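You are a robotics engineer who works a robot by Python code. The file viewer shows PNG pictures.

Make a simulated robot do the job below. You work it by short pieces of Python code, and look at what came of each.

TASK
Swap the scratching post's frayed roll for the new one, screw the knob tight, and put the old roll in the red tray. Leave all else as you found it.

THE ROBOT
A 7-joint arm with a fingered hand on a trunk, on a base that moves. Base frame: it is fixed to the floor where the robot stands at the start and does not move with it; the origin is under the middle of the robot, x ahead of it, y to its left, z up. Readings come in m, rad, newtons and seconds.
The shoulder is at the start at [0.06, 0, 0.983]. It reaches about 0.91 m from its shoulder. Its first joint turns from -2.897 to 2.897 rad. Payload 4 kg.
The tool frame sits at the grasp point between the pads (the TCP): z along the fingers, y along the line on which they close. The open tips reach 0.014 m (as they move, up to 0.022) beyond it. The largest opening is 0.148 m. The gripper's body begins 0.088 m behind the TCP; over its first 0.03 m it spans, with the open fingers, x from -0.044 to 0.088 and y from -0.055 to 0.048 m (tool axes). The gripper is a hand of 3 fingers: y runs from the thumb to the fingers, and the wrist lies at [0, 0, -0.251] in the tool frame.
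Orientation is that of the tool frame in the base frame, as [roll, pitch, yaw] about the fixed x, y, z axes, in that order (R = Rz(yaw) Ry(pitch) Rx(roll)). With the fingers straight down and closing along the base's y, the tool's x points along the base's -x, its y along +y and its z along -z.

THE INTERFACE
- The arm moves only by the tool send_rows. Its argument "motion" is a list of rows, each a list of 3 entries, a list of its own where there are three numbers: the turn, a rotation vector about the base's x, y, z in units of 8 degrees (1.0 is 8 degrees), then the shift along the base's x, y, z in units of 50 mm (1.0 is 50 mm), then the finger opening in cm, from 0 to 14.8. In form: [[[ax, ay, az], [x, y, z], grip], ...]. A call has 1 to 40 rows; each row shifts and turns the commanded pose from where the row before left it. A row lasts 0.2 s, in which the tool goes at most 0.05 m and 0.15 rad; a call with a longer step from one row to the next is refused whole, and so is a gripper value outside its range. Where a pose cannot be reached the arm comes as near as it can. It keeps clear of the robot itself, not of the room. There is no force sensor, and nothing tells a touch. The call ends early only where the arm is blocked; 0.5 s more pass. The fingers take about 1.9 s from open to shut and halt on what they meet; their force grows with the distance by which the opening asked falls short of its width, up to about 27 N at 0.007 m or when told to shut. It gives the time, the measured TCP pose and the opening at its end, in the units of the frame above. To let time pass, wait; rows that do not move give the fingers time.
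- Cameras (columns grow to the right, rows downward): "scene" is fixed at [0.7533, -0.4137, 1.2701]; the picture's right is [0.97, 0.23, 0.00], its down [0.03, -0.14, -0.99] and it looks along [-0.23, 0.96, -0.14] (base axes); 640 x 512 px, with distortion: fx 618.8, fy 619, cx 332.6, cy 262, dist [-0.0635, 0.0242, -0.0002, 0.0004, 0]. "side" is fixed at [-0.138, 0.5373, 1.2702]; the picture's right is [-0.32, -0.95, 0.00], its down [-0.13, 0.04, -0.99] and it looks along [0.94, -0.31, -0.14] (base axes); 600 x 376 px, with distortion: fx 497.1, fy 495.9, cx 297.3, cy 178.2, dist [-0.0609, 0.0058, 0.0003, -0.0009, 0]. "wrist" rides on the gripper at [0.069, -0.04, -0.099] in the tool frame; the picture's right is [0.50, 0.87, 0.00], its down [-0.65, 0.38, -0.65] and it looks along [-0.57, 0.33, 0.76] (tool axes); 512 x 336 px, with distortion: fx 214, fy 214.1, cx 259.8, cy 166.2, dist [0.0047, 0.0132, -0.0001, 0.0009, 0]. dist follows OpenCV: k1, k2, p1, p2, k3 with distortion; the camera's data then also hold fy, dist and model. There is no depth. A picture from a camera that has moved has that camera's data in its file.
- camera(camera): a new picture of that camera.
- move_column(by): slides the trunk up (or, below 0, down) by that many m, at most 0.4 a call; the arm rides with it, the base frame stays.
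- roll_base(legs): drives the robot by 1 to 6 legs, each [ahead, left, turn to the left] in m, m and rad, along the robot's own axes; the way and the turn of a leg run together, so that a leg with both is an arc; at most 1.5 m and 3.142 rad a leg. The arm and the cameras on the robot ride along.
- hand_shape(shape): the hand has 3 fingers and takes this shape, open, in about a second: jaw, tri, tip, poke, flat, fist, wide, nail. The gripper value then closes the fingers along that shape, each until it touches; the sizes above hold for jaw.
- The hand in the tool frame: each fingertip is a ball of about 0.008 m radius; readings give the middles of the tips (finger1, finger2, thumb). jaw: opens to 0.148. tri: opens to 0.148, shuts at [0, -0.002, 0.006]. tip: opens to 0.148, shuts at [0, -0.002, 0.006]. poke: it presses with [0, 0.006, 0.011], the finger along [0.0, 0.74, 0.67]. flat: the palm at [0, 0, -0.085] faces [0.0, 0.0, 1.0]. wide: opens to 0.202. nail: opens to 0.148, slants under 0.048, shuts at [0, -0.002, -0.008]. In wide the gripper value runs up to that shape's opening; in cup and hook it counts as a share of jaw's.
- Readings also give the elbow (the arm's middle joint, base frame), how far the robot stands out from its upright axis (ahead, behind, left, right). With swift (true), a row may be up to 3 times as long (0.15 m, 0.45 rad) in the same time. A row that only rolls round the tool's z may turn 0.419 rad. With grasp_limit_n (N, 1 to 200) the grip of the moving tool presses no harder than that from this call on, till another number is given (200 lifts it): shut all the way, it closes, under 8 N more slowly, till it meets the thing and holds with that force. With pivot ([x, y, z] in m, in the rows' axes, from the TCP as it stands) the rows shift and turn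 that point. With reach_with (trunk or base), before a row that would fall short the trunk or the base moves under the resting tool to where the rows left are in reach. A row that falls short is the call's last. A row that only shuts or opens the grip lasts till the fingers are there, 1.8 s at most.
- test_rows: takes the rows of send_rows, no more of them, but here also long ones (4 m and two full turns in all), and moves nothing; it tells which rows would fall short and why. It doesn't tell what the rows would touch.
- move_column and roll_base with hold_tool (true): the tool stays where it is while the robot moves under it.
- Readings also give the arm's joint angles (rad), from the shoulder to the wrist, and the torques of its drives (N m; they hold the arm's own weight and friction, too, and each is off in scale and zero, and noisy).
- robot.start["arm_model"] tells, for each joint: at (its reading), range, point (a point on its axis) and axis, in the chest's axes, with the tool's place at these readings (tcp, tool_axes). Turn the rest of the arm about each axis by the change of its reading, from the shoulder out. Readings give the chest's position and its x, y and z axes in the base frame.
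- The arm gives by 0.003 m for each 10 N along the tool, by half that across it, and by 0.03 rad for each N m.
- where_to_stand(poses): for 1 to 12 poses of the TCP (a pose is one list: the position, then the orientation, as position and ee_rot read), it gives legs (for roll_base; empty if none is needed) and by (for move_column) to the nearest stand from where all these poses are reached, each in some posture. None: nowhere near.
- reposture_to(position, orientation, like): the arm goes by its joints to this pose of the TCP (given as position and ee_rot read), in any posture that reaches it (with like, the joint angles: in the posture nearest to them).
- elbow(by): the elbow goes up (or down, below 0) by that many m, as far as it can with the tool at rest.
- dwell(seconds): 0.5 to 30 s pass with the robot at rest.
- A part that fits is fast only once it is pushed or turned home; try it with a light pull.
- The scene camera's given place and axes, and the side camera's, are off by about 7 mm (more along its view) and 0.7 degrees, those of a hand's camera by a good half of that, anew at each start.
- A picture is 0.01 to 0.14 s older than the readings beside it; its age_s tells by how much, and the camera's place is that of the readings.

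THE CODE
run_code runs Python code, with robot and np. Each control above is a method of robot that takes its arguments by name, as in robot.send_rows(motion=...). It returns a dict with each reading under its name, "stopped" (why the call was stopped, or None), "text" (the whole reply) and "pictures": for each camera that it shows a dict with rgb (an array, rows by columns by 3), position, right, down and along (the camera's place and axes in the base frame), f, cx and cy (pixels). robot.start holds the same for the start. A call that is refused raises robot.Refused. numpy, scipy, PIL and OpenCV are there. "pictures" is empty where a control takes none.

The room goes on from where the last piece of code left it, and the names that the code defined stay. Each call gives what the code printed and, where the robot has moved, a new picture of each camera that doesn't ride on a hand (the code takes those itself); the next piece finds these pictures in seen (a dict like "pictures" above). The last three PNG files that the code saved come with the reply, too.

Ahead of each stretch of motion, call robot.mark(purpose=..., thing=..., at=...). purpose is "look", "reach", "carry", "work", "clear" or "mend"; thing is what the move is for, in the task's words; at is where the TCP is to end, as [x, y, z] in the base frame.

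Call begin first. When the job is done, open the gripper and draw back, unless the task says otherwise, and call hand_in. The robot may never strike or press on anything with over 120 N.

Request:
begin()

```text
The code runs in /workdir/runs/start0.
time_s: 0.0
position: [0.3687, 0.145, 1.2348]
ee_rot: [-3.141, 0.0, -3.141]
width: 0.148
shape: jaw
fingertips: [[0.0714, 0.0407, 0.0055], [-0.0718, 0.041, 0.0062], [-0.0003, -0.0822, 0.0055]]
joint angles: [-0.436, 0.079, 0.002, 1.049, 0.0, 2.011, -1.134]
joint torques: [0.85, -9.44, -0.36, -6.35, 0.01, 0.13, 0.22]
elbow: [0.1165, 0.0298, 1.3149]
trunk travel left (down, up): [-0.418, 0.172]
robot x, y, heading: [-0.0028, -0.0023, -0.0]
stands out: [0.451, 0.303, 0.333, 0.261]
chest position: [0.0002, 0.0006, 0.9825]
chest axes: [[1.0, 0.0, 0.0], [0.0, 1.0, -0.0001], [0.0, 0.0001, 1.0]]
at 0 s; pictures: scene, side
```

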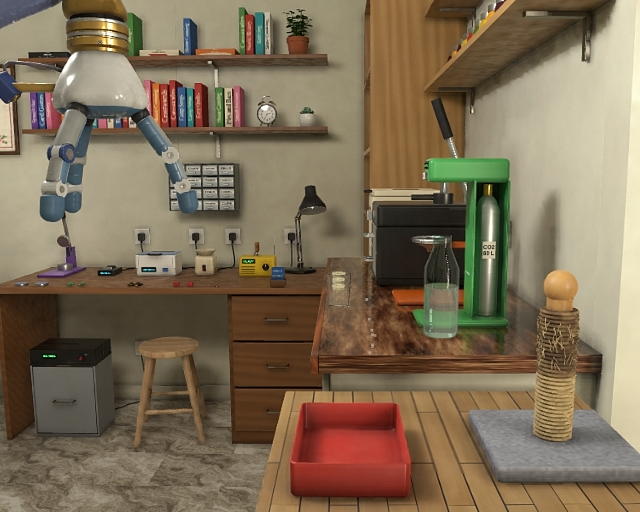

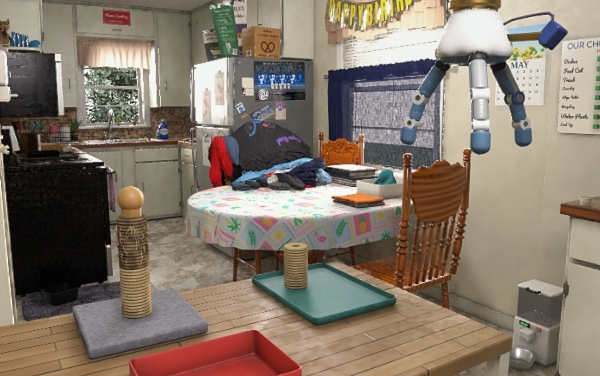

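```python
import numpy as np, cv2, os
from PIL import Image
print(robot.start.keys())
for k,v in robot.start.items():
    if k not in('pictures','text'): print(k,v)
for n,p in robot.start['pictures'].items():
    print(n,{k:v for k,v in p.items() if k!='rgb'})
P0=robot.start['pictures']
w=robot.camera(camera='wrist')
print(w['text'])
pw=w['pictures']['wrist']; print({k:v for k,v in pw.items() if k!='rgb'})
def crop(p,box,s,name):
    im=Image.fromarray(p['rgb']).crop(box); im=im.resize((int(im.width*s),int(im.height*s)),Image.BICUBIC); im.save(name)
crop(P0['scene'],(440,250,640,512),4,'a.png')
crop(P0['side'],(50,160,420,376),3.5,'b.png')
crop(pw,(0,0,512,336),2,'c.png')
```

```text
dict_keys(['stopped', 'text', 'time_s', 'position', 'ee_rot', 'width', 'shape', 'fingertips', 'joint angles', 'joint torques', 'elbow', 'trunk travel left (down, up)', 'robot x, y, heading', 'stands out', 'chest position', 'chest axes', 'pictures', 'arm_model'])
stopped None
time_s 0.0
position [0.3687, 0.145, 1.2348]
ee_rot [-3.141, 0.0, -3.141]
width 0.148
shape jaw
fingertips [[0.0714, 0.0407, 0.0055], [-0.0718, 0.041, 0.0062], [-0.0003, -0.0822, 0.0055]]
joint angles [-0.436, 0.079, 0.002, 1.049, 0.0, 2.011, -1.134]
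joint torques [0.85, -9.44, -0.36, -6.35, 0.01, 0.13, 0.22]
elbow [0.1165, 0.0298, 1.3149]
trunk travel left (down, up) [-0.418, 0.172]
robot x, y, heading [-0.0028, -0.0023, -0.0]
stands out [0.451, 0.303, 0.333, 0.261]
chest position [0.0002, 0.0006, 0.9825]
chest axes [[1.0, 0.0, 0.0], [0.0, 1.0, -0.0001], [0.0, 0.0001, 1.0]]
arm_model {'at': [-0.43546, 0.07941, 0.00192, 1.04947, -0.00035, 2.00992, -1.13377], 'range': [[-2.86234, 2.86234], [-1.46608, 2.05949], [-2.56563, 2.56563], [0.03491, 2.56563], [-2.86234, 2.86234], [-2.00713, 2.00713], [-3.00197, 3.00197]], 'point': [[0.06, -0.0001, -0.1617], [0.06, -0.0001, 0.0002], [0.0672, 0.0033, 0.1009], [0.1171, 0.0265, 0.3328], [0.1877, 0.0595, 0.4101], [0.3678, 0.1437, 0.5042], [0.368, 0.1438, 0.4342]], 'axis': [[0.0, 0.0001, -1.0], [-0.4219, 0.9067, 0.0001], [0.0719, 0.0333, 0.9969], [-0.4236, 0.9058, 0.0002], [0.8188, 0.3828, 0.4277], [-0.4235, 0.9059, -0.0002], [0.0026, 0.0011, -1.0]], 'slides': [False, False, False, False, False, False, False], 'tcp': [0.3685, 0.144, 0.2535], 'tool_axes': [[-1.0, -0.0002, -0.0026], [-0.0002, 1.0, 0.0011], [0.0026, 0.0011, -1.0]]}
scene {'position': array([ 0.7533, -0.4137,  1.2701]), 'right': array([0.9736, 0.2281, 0.    ]), 'down': array([ 0.0326, -0.139 , -0.9898]), 'along': array([-0.2258,  0.9637, -0.1428]), 'f': 618.8, 'cx': 332.6, 'cy': 262.0, 'fy': 619.0, 'dist': array([-0.0635,  0.0242, -0.0002,  0.0004,  0.    ]), 'model': 'radial', 'age_s': 0.106}
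wrist {'position': array([0.3001, 0.1048, 1.3354]), 'right': array([-5.002e-01,  8.658e-01, -8.000e-04]), 'down': array([0.6531, 0.378 , 0.6562]), 'along': array([ 0.5684,  0.3279, -0.7546]), 'f': 214.0, 'cx': 259.8, 'cy': 166.2, 'fy': 214.1, 'dist': array([ 0.0047,  0.0132, -0.0001,  0.0009,  0.    ]), 'model': 'radial', 'age_s': 0.048}
side {'position': array([-0.138 ,  0.5373,  1.2702]), 'right': array([-0.315 , -0.9491,  0.    ]), 'down': array([-0.1314,  0.0436, -0.9904]), 'along': array([ 0.94  , -0.312 , -0.1384]), 'f': 497.1, 'cx': 297.3, 'cy': 178.2, 'fy': 495.9, 'dist': array([-0.0609,  0.0058,  0.0003, -0.0009,  0.    ]), 'model': 'radial', 'age_s': 0.064}
taken
{'position': array([0.3001, 0.1048, 1.3354]), 'right': array([-5.002e-01,  8.658e-01, -8.000e-04]), 'down': array([0.6531, 0.378 , 0.6562]), 'along': array([ 0.5684,  0.3279, -0.7546]), 'f': 214.0, 'cx': 259.8, 'cy': 166.2, 'fy': 214.1, 'dist': array([ 0.0047,  0.0132, -0.0001,  0.0009,  0.    ]), 'model': 'radial', 'age_s': 0.048}
at 0 s; pictures: a.png, b.png, c.png
```

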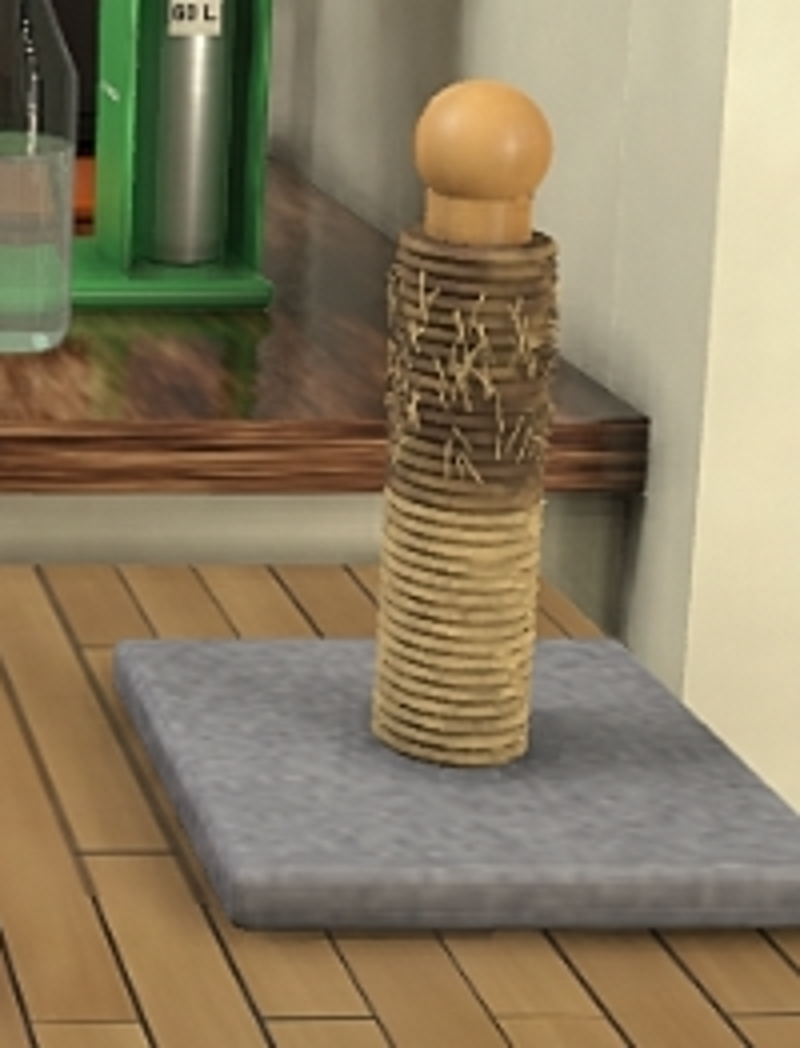

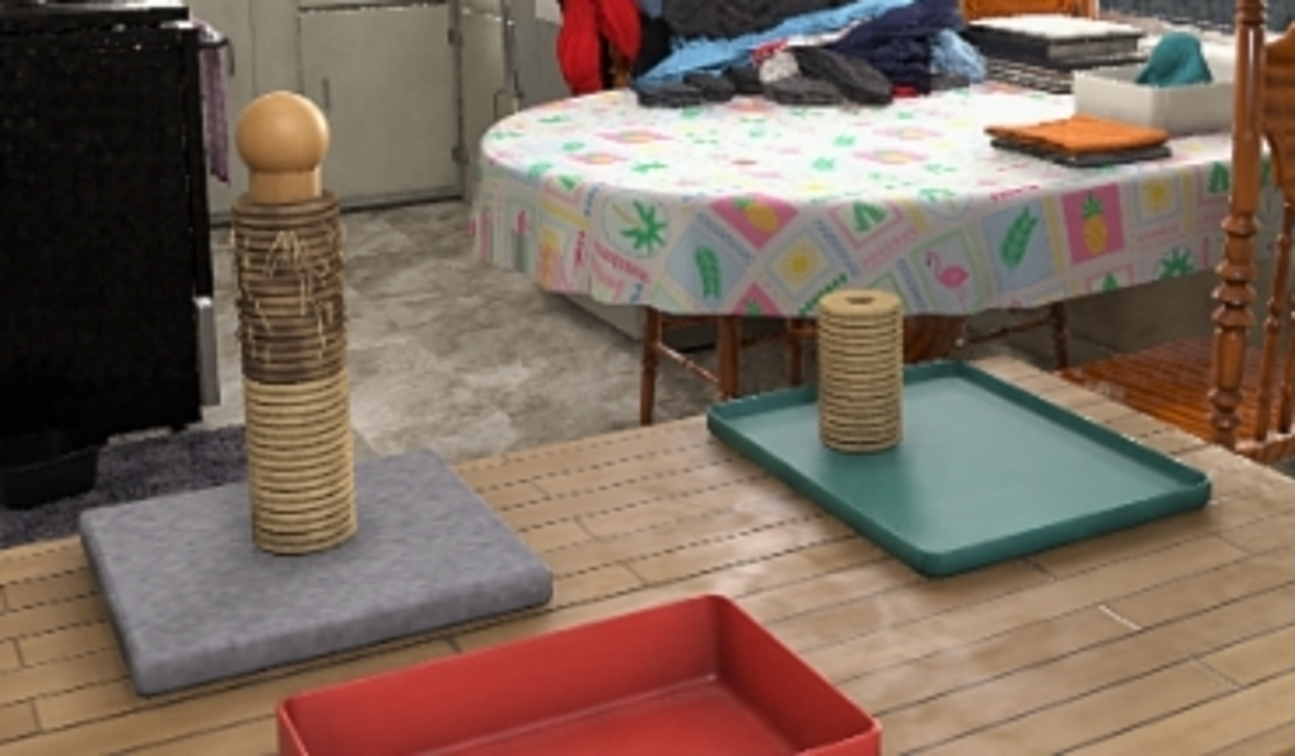

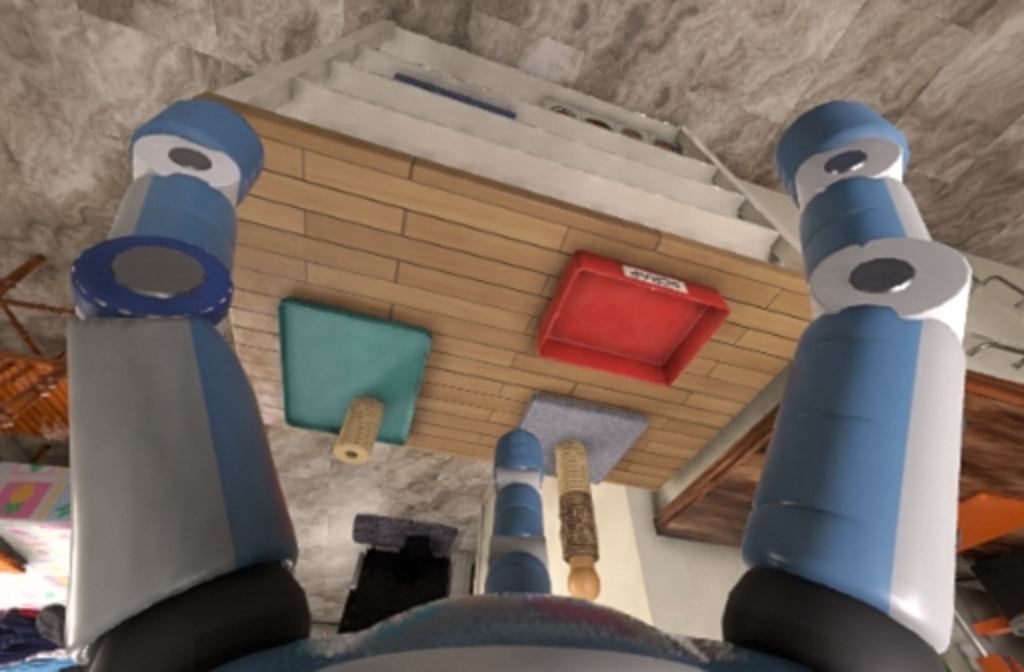

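```python
def Kof(p): return np.array([[p['f'],0,p['cx']],[0,p.get('fy',p['f']),p['cy']],[0,0,1.]])
def Rof(p): return np.array([p['right'],p['down'],p['along']],float)
def ray(p,uv):
    n=cv2.undistortPoints(np.array([[uv]],float),Kof(p),np.array(p['dist'],float))[0,0]
    d=Rof(p).T@np.array([n[0],n[1],1.]); return np.array(p['position'],float),d/np.linalg.norm(d)
def proj(p,X):
    X=np.atleast_2d(np.array(X,float)); c=(X-np.array(p['position']))@Rof(p).T
    uv,_=cv2.projectPoints(c,np.zeros(3),np.zeros(3),Kof(p),np.array(p['dist'],float)); return uv[:,0]
def tri(obs):
    A=np.zeros((3,3));b=np.zeros(3);rs=[]
    for p,uv in obs:
        o,d=ray(p,uv);M=np.eye(3)-np.outer(d,d);A+=M;b+=M@o;rs.append((o,M))
    X=np.linalg.solve(A,b); return X.round(4),[round(float(np.linalg.norm(M@(X-o))),4) for o,M in rs]
def onz(p,uv,z):
    o,d=ray(p,uv); return (o+d*(z-o[2])/d[2]).round(4)
def c2p(xy,off,s): return (off[0]+(xy[0]+.5)/s-.5, off[1]+(xy[1]+.5)/s-.5)
S,D=P0['scene'],P0['side']
a=lambda x,y:c2p((x,y),(440,250),4); b=lambda x,y:c2p((x,y),(50,160),3.5); c=lambda x,y:c2p((x,y),(0,0),2)
print('knob',tri([(S,a(484,140)),(D,b(283,135))]),tri([(S,a(484,140)),(D,b(283,135)),(pw,c(584,584))]))
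print('rolltop',tri([(S,a(478,238)),(D,b(286,198))]))
print('mid',tri([(S,a(464,492)),(D,b(295,372))]))
print('bot',tri([(S,a(450,738)),(D,b(304,532))]))
print('new top',tri([(D,b(860,298)),(pw,c(351,455))]))
print('new bot',tri([(D,b(861,438)),(pw,c(367,408))]))
print('base corner',tri([(S,a(118,645)),(D,b(138,660))]),tri([(S,a(238,872)),(D,b(550,572))]),tri([(S,a(238,872)),(D,b(550,572)),(pw,c(537,393))]))
print('red corner',tri([(S,(397,404)),(D,b(283,703))]),tri([(S,(409,463)),(D,b(715,597)),(pw,c(539,353))]))
crop(S,(520,260,600,360),10,'a.png')
crop(D,(100,175,170,275),10,'b.png')
crop(pw,(130,110,380,310),4.5,'c.png')
```

```text
knob (array([0.8789, 0.5479, 1.1003]), [0.0045, 0.0045]) (array([0.8769, 0.5484, 1.0976]), [0.0076, 0.0019, 0.0062])
rolltop (array([0.8787, 0.548 , 1.0633]), [0.0039, 0.0039])
mid (array([0.8785, 0.5486, 0.962 ]), [0.0053, 0.0053])
bot (array([0.879 , 0.5486, 0.8629]), [0.0042, 0.0042])
new top (array([0.9676, 0.1725, 0.9416]), [0.0041, 0.0041])
new bot (array([0.9704, 0.1718, 0.8408]), [0.0025, 0.0025])
base corner (array([0.7496, 0.6314, 0.8577]), [0.0049, 0.0049]) (array([0.7932, 0.4185, 0.8596]), [0.0065, 0.0065]) (array([0.7866, 0.4174, 0.8542]), [0.0146, 0.0019, 0.0159])
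red corner (array([0.6314, 0.5606, 0.8857]), [0.0065, 0.0065]) (array([0.6705, 0.3506, 0.8842]), [0.0104, 0.0014, 0.0091])
at 0 s; pictures: a.png, b.png, c.png
```

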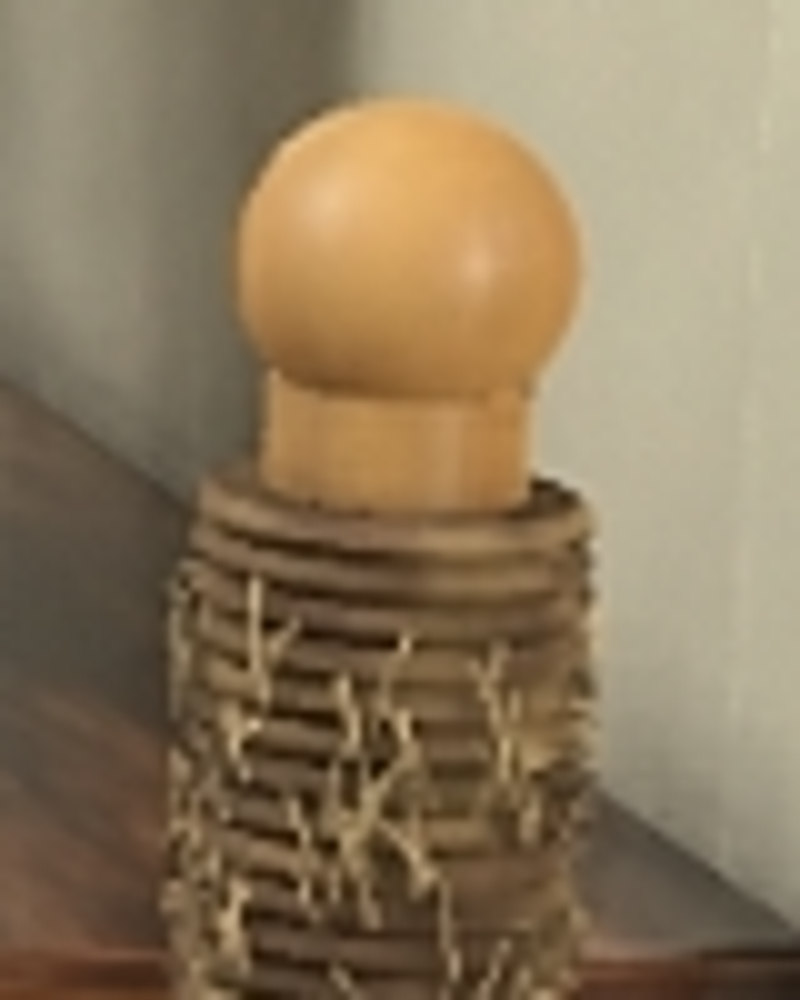

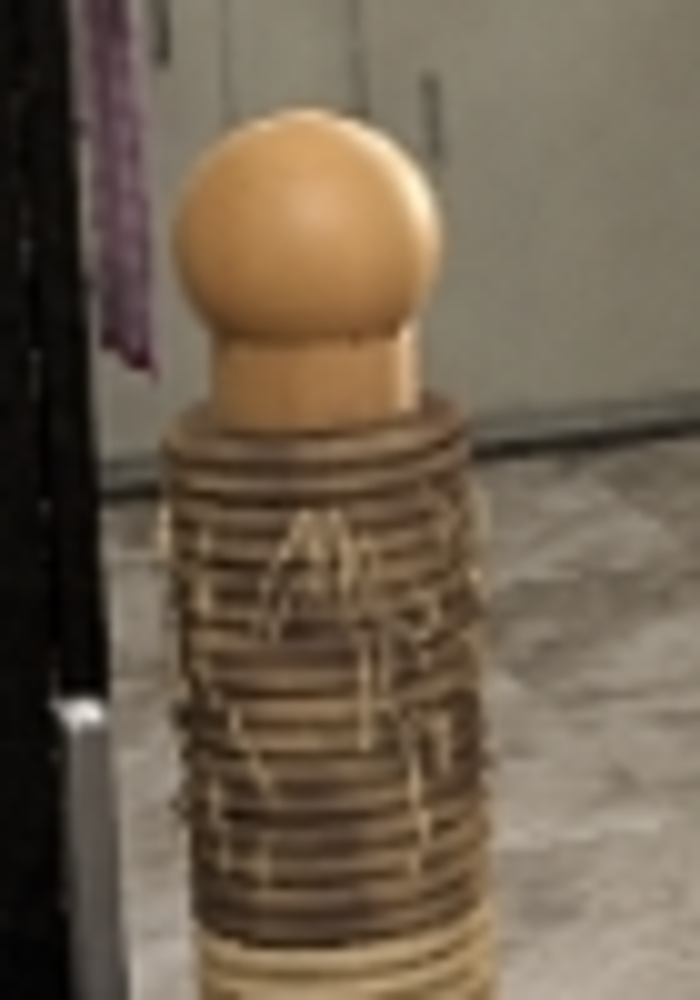

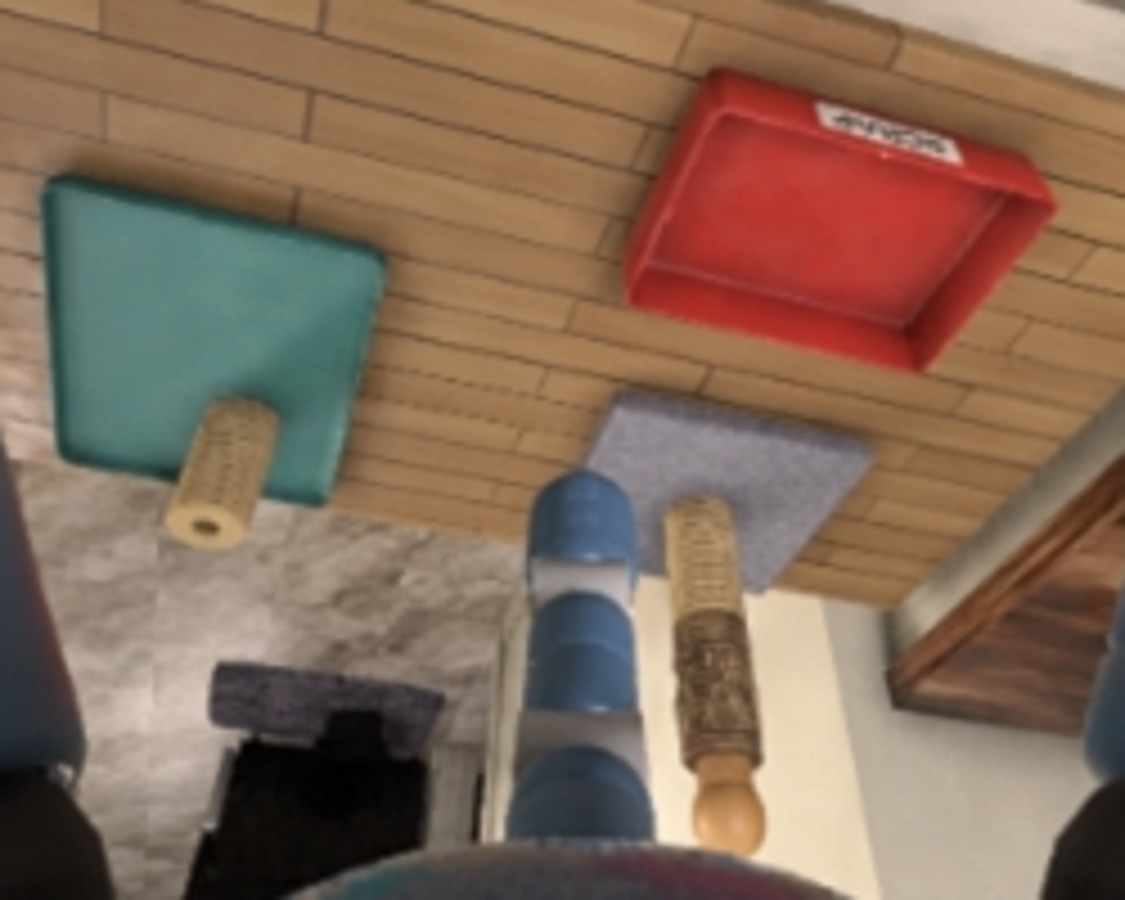

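```python
zt=0.838
for uv in [(203,96),(415,157),(660,232),(803,272)]: print('edge wrist',onz(pw,c(*uv),zt))
for uv in [(286,391),(256,511),(480,391)]: print('edge scene',onz(S,uv,zt))
for uv in [(512,337),(336,262),(0,327),(420,372)]: print('edge side',onz(D,uv,zt))
c2=lambda x,y:c2p((x,y),(130,110),4.5)
for uv in [(712,100),(1055,205),(922,372),(626,303)]: print('red rim wrist',onz(pw,c2(*uv),0.884))
for uv in [(301,404),(397,404),(410,463),(290,463)]: print('red rim scene',onz(S,uv,0.886))
for uv in [(45,182),(387,258),(327,503),(58,458)]: print('green wrist',onz(pw,c2(*uv),0.853))
for uv in [(708,412),(962,362),(1210,482),(930,556)]: print('green side',onz(D,b(*uv),0.853))
for uv in [(395,24),(682,128)]: print('leg floor',onz(pw,c(*uv),0.0))
pi=np.pi
for poses in ([[0.878,0.548,1.10,pi,0,pi]],[[0.878,0.548,1.10,pi,0,pi],[0.878,0.548,1.22,pi,0,pi],[0.878,0.548,1.03,pi,0,pi]],[[0.878,0.548,1.10,pi,0,pi],[0.878,0.548,1.22,pi,0,pi],[0.97,0.172,0.91,pi,0,pi],[0.57,0.44,0.92,pi,0,pi]]):
    try:
        print(robot.where_to_stand(poses=poses)['text'])
    except Exception as e: print(e)
crop(pw,(80,0,430,160),3.5,'c.png')
crop(D,(300,200,600,376),3.5,'b.png')
```

```text
edge wrist [ 0.5585 -0.1246  0.838 ]
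edge wrist [0.5058 0.0855 0.838 ]
edge wrist [0.4378 0.39   0.838 ]
edge wrist [0.3867 0.5993 0.838 ]
edge scene [0.3919 0.7197 0.838 ]
edge scene [0.4883 0.2824 0.838 ]
edge scene [0.771  0.8063 0.838 ]
edge side [ 0.5725 -0.1331  0.838 ]
edge side [1.1231 0.0026 0.838 ]
edge side [0.9272 0.814  0.838 ]
edge side [0.521  0.1037 0.838 ]
red rim wrist [0.5091 0.3046 0.884 ]
red rim wrist [0.4672 0.522  0.884 ]
red rim wrist [0.6168 0.5565 0.884 ]
red rim wrist [0.6631 0.3443 0.884 ]
red rim scene [0.4754 0.5396 0.886 ]
red rim scene [0.6325 0.5761 0.886 ]
red rim scene [0.6772 0.3657 0.886 ]
red rim scene [0.5205 0.3293 0.886 ]
green wrist [ 0.7803 -0.007   0.853 ]
green wrist [0.7324 0.2012 0.853 ]
green wrist [1.0181 0.2635 0.853 ]
green wrist [1.0674 0.0529 0.853 ]
green side [1.0289 0.2693 0.853 ]
green side [1.0804 0.0546 0.853 ]
green side [ 0.7959 -0.0037  0.853 ]
green side [0.7473 0.2052 0.853 ]
leg floor [ 0.5685 -0.1074  0.    ]
leg floor [0.3864 0.6973 0.    ]
legs: None
by: None
legs: None
by: None
legs: None
by: None
at 0 s; pictures: scene, side, c.png, b.png
```

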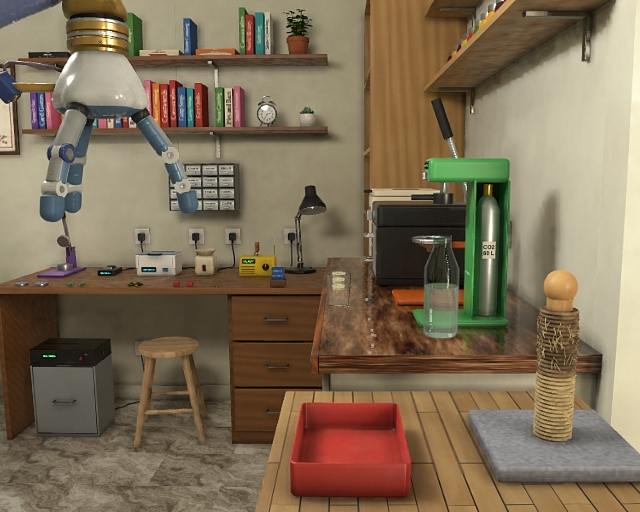

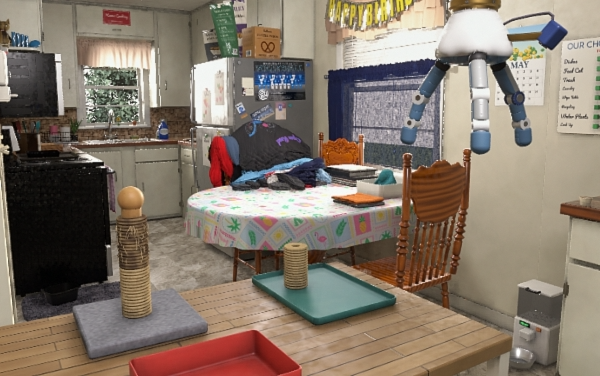

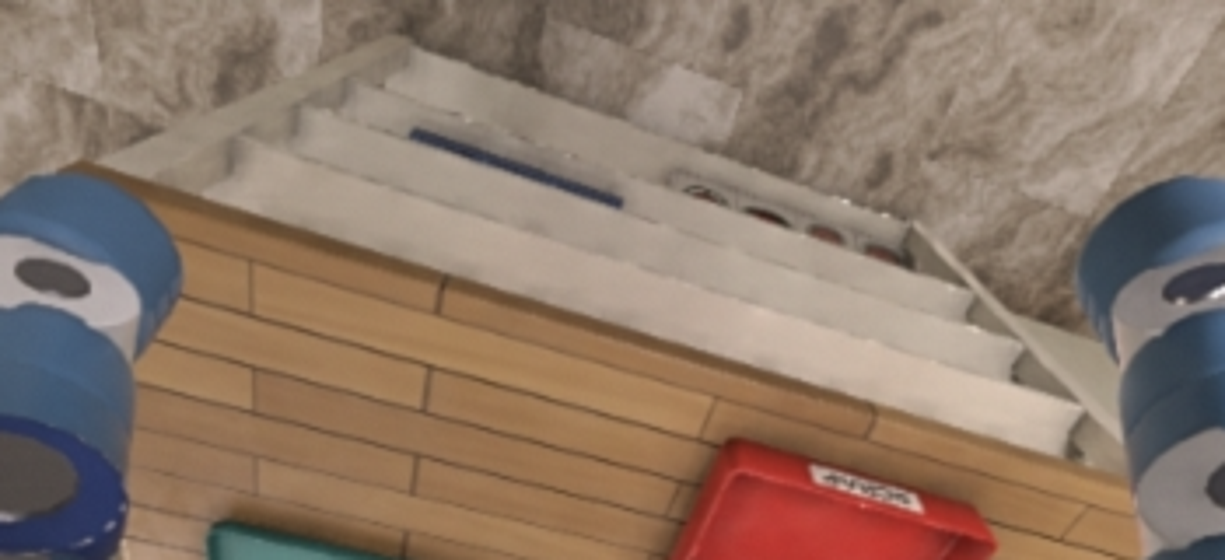

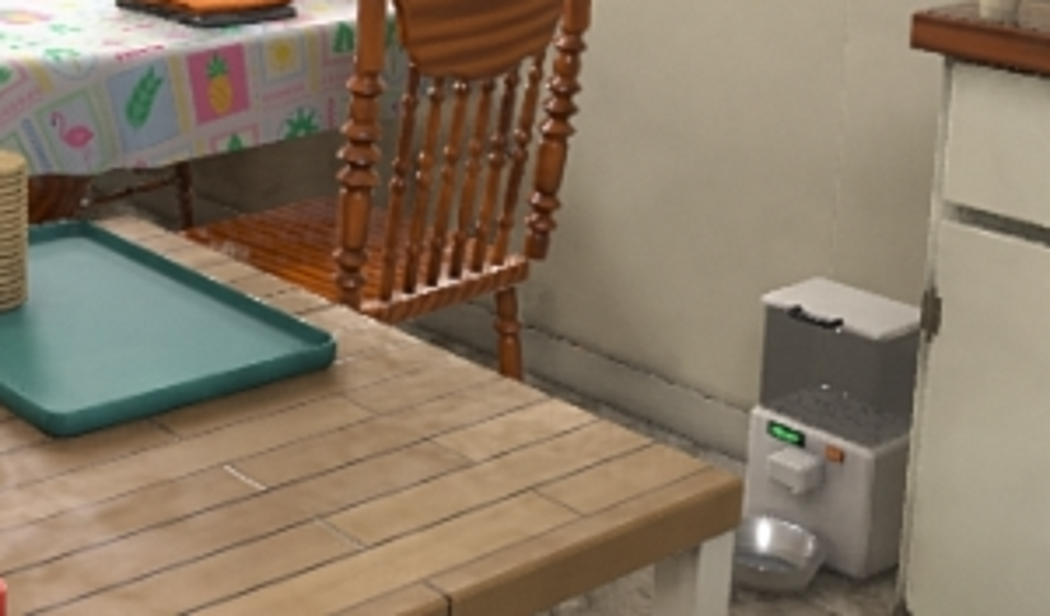

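```python
from scipy.spatial.transform import Rotation as Rot
hd=0.222; nrm=np.array([np.cos(hd),np.sin(hd),0]); tng=np.array([-np.sin(hd),np.cos(hd),0])
def Rtool(az,tilt,roll=0):
    # fingers point down, leaning by tilt toward azimuth az; roll about tool z
    R0=Rot.from_euler('xyz',[pi,0,pi])
    return Rot.from_euler('z',az)*Rot.from_euler('y',-tilt)*R0*Rot.from_euler('z',roll)
def pose(p,R): return [float(x) for x in list(p)+list(R.as_euler('xyz'))]
def wts(poses):
    r=robot.where_to_stand(poses=poses); return r.get('legs'),r.get('by')
K=np.array([0.878,0.548,1.10])
print(Rtool(hd,0.5).as_matrix().round(2))
for back in [0.05,0.1,0.15,0.2,0.3]:
    print('down back',back,wts([pose(K-back*nrm,Rtool(hd,0))]))
for t in [10,20,30,45,60,90]:
    print('tilt',t,wts([pose(K,Rtool(hd,np.radians(t)))]))
for p in [[0,-0.9,1.1],[-1,0,1.1],[0.97,0.172,0.91],[1.0,0.1,1.1],[0.878,0.548,1.0]]:
    print(p,wts([pose(p,Rtool(hd,0))]))
```

```text
[[-0.86 -0.22  0.47]
 [-0.19  0.98  0.11]
 [-0.48  0.   -0.88]]
down back 0.05 ([[0.225, 0.375, 0.0], [0.0, 0.0, 0.262]], 0.1)
down back 0.1 ([[0.225, 0.375, 0.0], [0.0, 0.0, 0.262]], 0.1)
down back 0.15 ([[0.225, 0.375, 0.0], [0.0, 0.0, 0.262]], 0.1)
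down back 0.2 ([[0.225, 0.3, 0.0]], 0.1)
down back 0.3 ([[0.15, 0.225, 0.0]], 0.1)
tilt 10 ([[0.225, 0.375, 0.0], [0.0, 0.0, 0.262]], 0.1)
tilt 20 ([[0.225, 0.375, 0.0], [0.0, 0.0, 0.262]], 0.1)
tilt 30 ([[0.225, 0.375, 0.0], [0.0, 0.0, 0.262]], 0.1)
tilt 45 ([[0.225, 0.3, 0.0]], 0.1)
tilt 60 ([[0.225, 0.225, 0.0]], 0.0)
solution.py:74: UserWarning: Gimbal lock detected. Setting third angle to zero since it is not possible to uniquely determine all angles.
tilt 90 ([[0.225, 0.15, 0.0]], 0.0)
[0, -0.9, 1.1] ([[0.0, -0.45, 0.0]], 0.1)
[-1, 0, 1.1] ([[-0.6, 0.0, 0.0]], 0.1)
[0.97, 0.172, 0.91] ([[0.825, -0.375, 0.0], [0.0, 0.0, 0.524]], 0.1)
[1.0, 0.1, 1.1] ([[0.9, -0.375, 0.0], [0.0, 0.0, 0.262]], 0.1)
[0.878, 0.548, 1.0] (None, None)
at 0 s; pictures: scene, side
```

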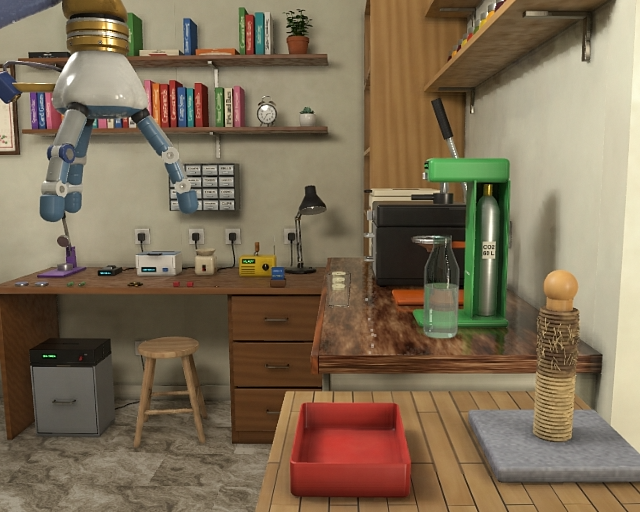

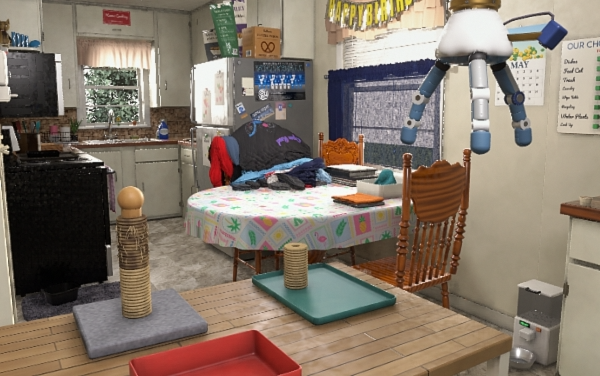

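```python
E0=np.array([0.565,-0.13,0])
found={}
for s in np.arange(-0.45,0.16,0.05):
    for back in [0.05,0.03,0.015,0.0,-0.015]:
        p=K-back*nrm+s*tng
        l,by=wts([pose(p,Rtool(hd,0))])
        if l:
            xy=np.array([l[0][0]-0.003,l[0][1]-0.002,0]); h=l[1][2] if len(l)>1 else l[0][2]
            d=float((E0-xy)@nrm); sh=xy+0.06*np.array([np.cos(h),np.sin(h),0])
            found.setdefault((l[0][0],l[0][1],h,by,round(d,3)),[]).append((round(s,2),back,round(float(np.linalg.norm((p-sh)[:2])),3)))
for k,v in sorted(found.items()): print(k,v)
AM=robot.start['arm_model']
def fk(q):
    T=np.eye(4)
    pts=[]
    for i in range(7):
        ax=np.array(AM['axis'][i]);ax=ax/np.linalg.norm(ax);pt=np.array(AM['point'][i])
        pts.append(T[:3,:3]@pt+T[:3,3])
        R=Rot.from_rotvec(ax*(q[i]-AM['at'][i])).as_matrix();M=np.eye(4);M[:3,:3]=R;M[:3,3]=pt-R@pt;T=T@M
    return T[:3,:3]@np.array(AM['tcp'])+T[:3,3],T[:3,:3]@np.array(AM['tool_axes']).T,np.array(pts)
for q4 in [0.035,0.1,0.2,0.3,0.5]:
    q=list(AM['at']);q[3]=q4;pts=fk(q)[2];print(q4,np.linalg.norm(pts[5]-pts[1]))
```

```text
(0.225, 0.375, 0.262, 0.1, 0.224) [(np.float64(-0.1), 0.05, 0.574), (np.float64(-0.05), 0.05, 0.569), (np.float64(-0.0), 0.05, 0.569), (np.float64(0.05), 0.05, 0.573)]
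(0.3, 0.075, 0.262, 0.1, 0.217) [(np.float64(-0.4), 0.05, 0.565), (np.float64(-0.35), 0.05, 0.562), (np.float64(-0.3), 0.05, 0.562), (np.float64(-0.25), 0.05, 0.567)]
(0.825, -0.375, 0.262, 0.1, -0.196) [(np.float64(-0.45), 0.05, 0.462), (np.float64(-0.45), 0.03, 0.469), (np.float64(-0.45), 0.015, 0.474)]
(0.825, -0.375, 0.524, 0.1, -0.196) [(np.float64(-0.4), 0.03, 0.502), (np.float64(-0.4), 0.015, 0.507), (np.float64(-0.35), 0.03, 0.549), (np.float64(-0.35), 0.015, 0.554)]
(0.9, -0.375, 0.262, 0.1, -0.269) [(np.float64(-0.45), 0.0, 0.471)]
(1.125, -0.3, 0.0, 0.1, -0.505) [(np.float64(-0.45), -0.015, 0.456)]
(1.125, -0.3, 0.524, 0.1, -0.505) [(np.float64(-0.4), 0.0, 0.477), (np.float64(-0.4), -0.015, 0.474)]
(1.125, -0.3, 1.047, 0.1, -0.505) [(np.float64(-0.35), 0.0, 0.497), (np.float64(-0.35), -0.015, 0.495), (np.float64(-0.3), 0.03, 0.552), (np.float64(-0.3), 0.015, 0.549), (np.float64(-0.3), 0.0, 0.547), (np.float64(-0.3), -0.015, 0.544)]
0.035 0.6611849145071391
0.1 0.6628321961240335
0.2 0.663999650510471
0.3 0.6635080873199739
0.5 0.6575569769135204
at 0 s; pictures: scene, side
```

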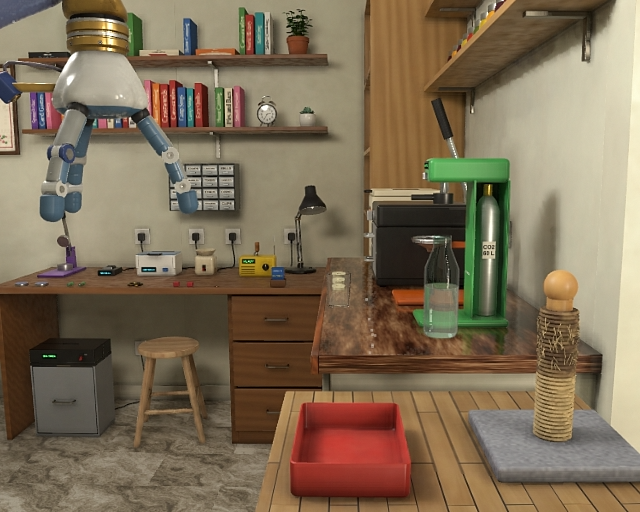

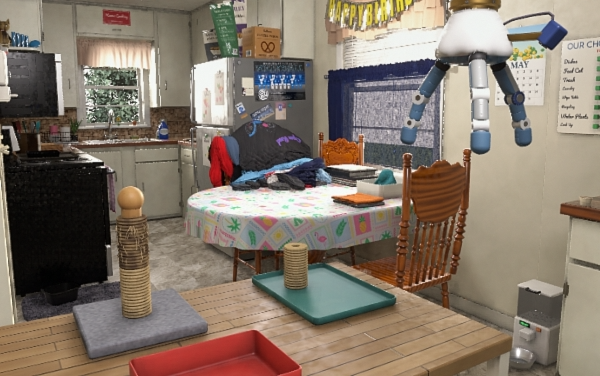

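```python
hd=0.227; nrm=np.array([np.cos(hd),np.sin(hd),0]); tng=np.array([-np.sin(hd),np.cos(hd),0])
def show(r):
    print({k:r.get(k) for k in ['stopped','time_s','position','ee_rot','width','joint angles','joint torques','elbow','trunk travel left (down, up)','robot x, y, heading','stands out','chest position']})
B=K-0.670*nrm-0.06*tng
dxy=B[:2]-np.array([-0.001,-0.001])
V=np.array([[np.sin(hd),-(1-np.cos(hd))],[1-np.cos(hd),np.sin(hd)]])/hd
al=np.linalg.solve(V,dxy); print(B,al)
tcp_end=np.r_[B[:2],0]+Rot.from_euler('z',hd).apply([0.3687,0.145,1.2348+0.17])
robot.mark(purpose='reach',thing='knob',at=[float(x) for x in tcp_end])
r=robot.move_column(by=0.17); show(r)
r=robot.roll_base(legs=[[float(al[0]),float(al[1]),hd]]); show(r)
W=[pw]
w=robot.camera(camera='wrist'); W.append(w['pictures']['wrist']); crop(W[-1],(0,0,512,336),2,'c.png')
```

```text
[0.23869155 0.33875206 1.1       ] [0.27722326 0.31108689]
{'stopped': None, 'time_s': 2.4, 'position': [0.3704, 0.1451, 1.4064], 'ee_rot': [-3.141, 0.0, -3.141], 'width': 0.148, 'joint angles': [-0.438, 0.08, 0.0, 1.045, 0.0, 2.012, -1.133], 'joint torques': [0.64, -9.2, -0.18, -5.8, -0.02, 0.16, 0.26], 'elbow': [0.1173, 0.025, 1.4831], 'trunk travel left (down, up)': [-0.588, 0.002], 'robot x, y, heading': [-0.0028, -0.0023, -0.0], 'stands out': [0.451, 0.303, 0.333, 0.261], 'chest position': [0.0007, 0.0002, 1.1517]}
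{'stopped': None, 'time_s': 5.0, 'position': [0.5656, 0.5591, 1.4061], 'ee_rot': [3.141, 0.004, -2.916], 'width': 0.148, 'joint angles': [-0.438, 0.082, 0.0, 1.042, 0.0, 2.016, -1.133], 'joint torques': [1.26, -9.62, -0.26, -5.6, 0.09, 0.02, 0.2], 'elbow': [0.3495, 0.3905, 1.4872], 'trunk travel left (down, up)': [-0.587, 0.003], 'robot x, y, heading': [0.235, 0.3362, 0.223], 'stands out': [0.451, 0.332, 0.332, 0.324], 'chest position': [0.2383, 0.3373, 1.1509]}
at 5 s; pictures: scene, side, c.png
```

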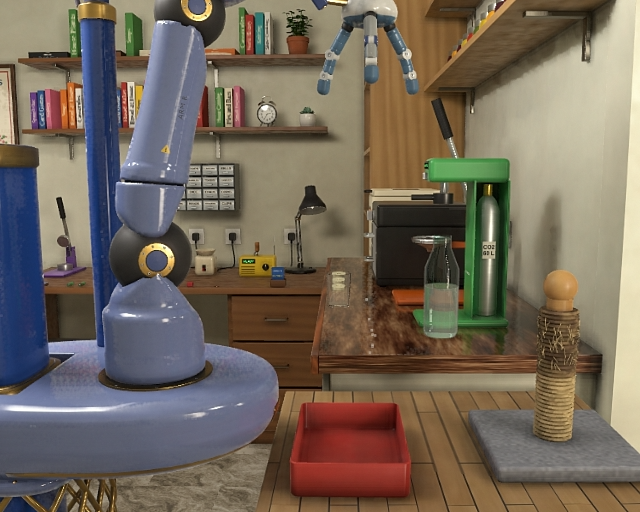

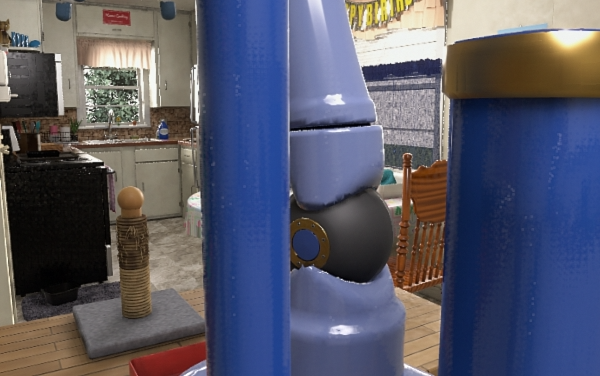

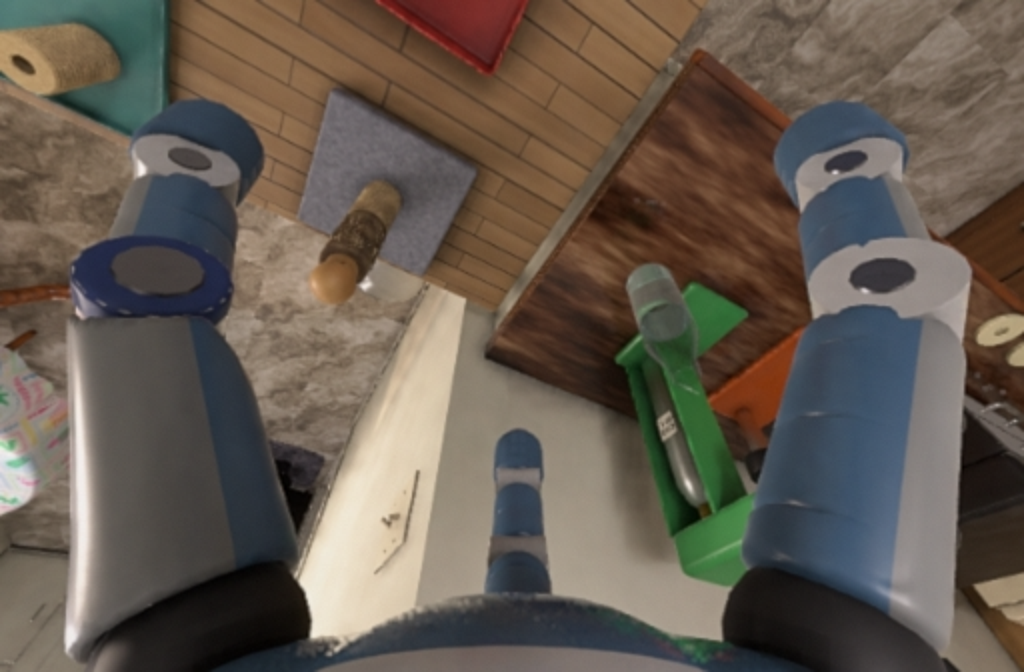

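```python
crop(W[1],(120,30,260,170),7,'c.png')
S1,D1=seen['scene'],seen['side']
cmd={'p':np.array(r['position']),'R':Rot.from_euler('z',0.2245)*Rot.from_euler('xyz',[pi,0,pi]),'g':14.8}
U=np.radians(8)
def Rv(psi): return Rot.from_euler('z',psi)*Rot.from_euler('xyz',[pi,0,pi])
def rows_from(seq,start=None):
    st=start or cmd; p,R=st['p'].copy(),st['R']; rows=[]
    for (p2,R2,g) in seq:
        rv=(R2*R.inv()).as_rotvec()
        rows.append([[float(x) for x in rv/U],[float(x) for x in (np.array(p2)-p)/0.05],float(np.clip(g,0,14.8))]); p,R=np.array(p2,float),R2
    return rows
def ease(n,a=0.25):
    t=(np.arange(n)+.5)/n; v=np.minimum(1,np.minimum(t,1-t)/a); s=np.cumsum(v); return s/s[-1]
LOG=[]
def send(seq,**kw):
    rows=rows_from(seq); r=robot.send_rows(motion=rows,**kw)
    cmd['p']=np.array(seq[-1][0],float);cmd['R']=seq[-1][1];cmd['g']=seq[-1][2]
    Rm=Rot.from_euler('xyz',r['ee_rot'])
    print('t',r['time_s'],'stopped',r['stopped'],'pos',r['position'],'err mm',((np.array(r['position'])-cmd['p'])*1000).round(1),'rot err',(Rm*cmd['R'].inv()).as_rotvec().round(3),'w',r['width'])
    print('  q',r['joint angles'],'tau',r['joint torques'],'trunk',r['trunk travel left (down, up)'])
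    extra=[l for l in r['text'].split('\n') if not any(l.startswith(k) for k in ['time_s','position','ee_rot','width','shape','fingertips','joint','elbow','trunk','robot x','stands','chest'])]
    if extra: print('  ',extra)
    LOG.append(r); return r
def test(seq,**kw): print(robot.test_rows(motion=rows_from(seq),**kw)['text'])
psi0=0.2245
A=K-0.035*nrm+np.array([0,0,0.085])
p0=cmd['p'].copy()
seq=[]
n=24
for i,s in enumerate(ease(n,0.3)):
    p=p0+(A-p0)*s
    seq.append((p,Rv(psi0-3.5*(i+1)/n),14.8-4*s))
seq2=[(A+(K+[0,0,0.006]-A)*s,Rv(psi0-3.5-0.8*(i+1)/8),9) for i,s in enumerate(ease(8))]
test(seq+seq2)
test([(K+[0,0,0.006],Rv(psi0-1.5),9),(K+[0,0,0.03],Rv(psi0-1.5),9),(K+[0,0,0.04],Rv(psi0-1.5),9),(K+[0,0,0.05],Rv(psi0-1.5),9),(K+[0,0,0.06],Rv(psi0-1.5),9)])
```

```text
every row is in reach
fingertips at the last pose, as now bent (base frame): [[0.887, 0.468, 1.099], [0.803, 0.582, 1.1], [0.944, 0.598, 1.099]]
every row is in reach
fingertips at the last pose, as now bent (base frame): [[0.897, 0.629, 1.154], [0.938, 0.493, 1.154], [0.8, 0.525, 1.154]]
at 5 s; pictures: scene, side, c.png
```

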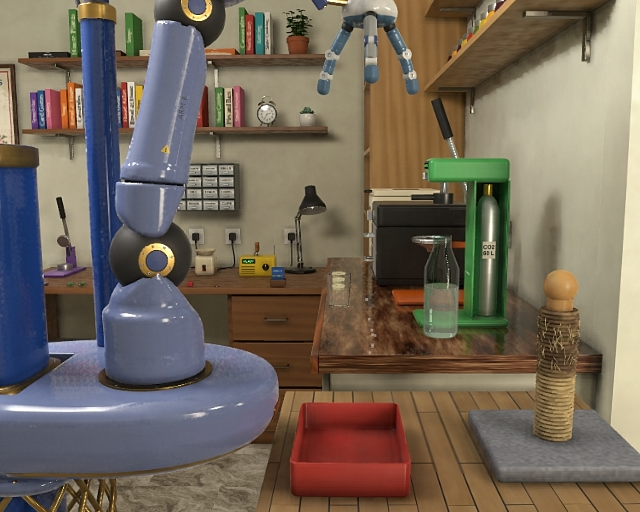

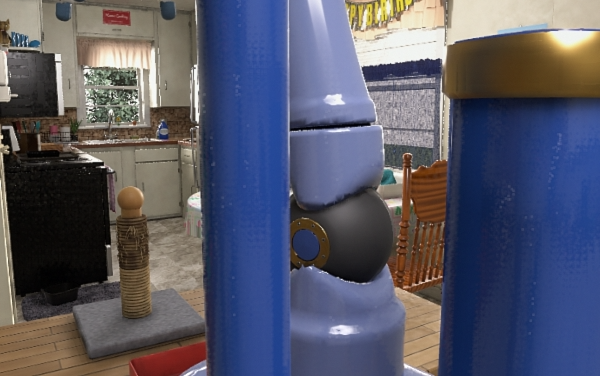

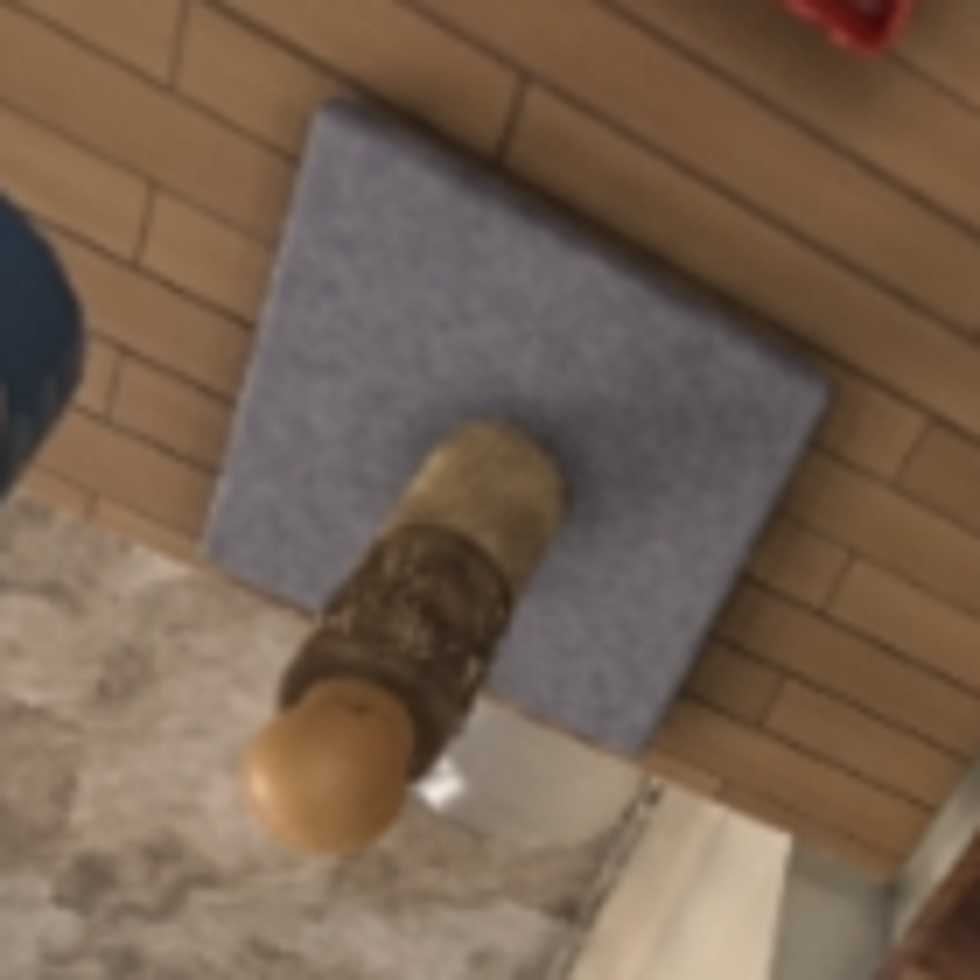

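```python
k1=c2p((326,778),(120,30),7); k0=c2p((730,820),(130,110),4.5)
print(tri([(W[0],k0),(W[1],k1)]),tri([(W[0],k0),(W[1],k1),(S,a(484,140)),(D,b(283,135))]))
robot.mark(purpose='reach',thing='knob',at=[float(x) for x in K+[0,0,0.006]])
r=send(seq)
def wpic(name='c.png',s=2):
    p=robot.camera(camera='wrist')['pictures']['wrist']; W.append(p); crop(p,(0,0,512,336),s,name); return p
def fixed(boxS=(490,170,630,340),boxD=(70,110,200,270),sS=5,sD=5):
    ps=robot.camera(camera='scene')['pictures']['scene']; pd=robot.camera(camera='side')['pictures']['side']
    crop(ps,boxS,sS,'a.png'); crop(pd,boxD,sD,'b.png'); return ps,pd
p=wpic(); print(proj(p,K)*2)
S2,D2=fixed()
```

```text
(array([0.8577, 0.537 , 1.0987]), [0.0007, 0.0007]) (array([0.8703, 0.5433, 1.0971]), [0.0034, 0.0106, 0.0122, 0.0038])
t 10.2 stopped None pos [0.8443, 0.5409, 1.1854] err mm [0.4 0.8 0.4] rot err [ 0.002  0.004 -0.008] w 0.1067
  q [-0.272, 0.806, -0.456, 0.684, 0.328, 1.7, 1.925] tau [1.23, -20.4, -1.78, -6.3, -0.06, -0.03, 0.22] trunk [-0.587, 0.003]
[[538.09314003 109.92900273]]
at 10 s; pictures: scene, side, c.png, a.png, b.png
```

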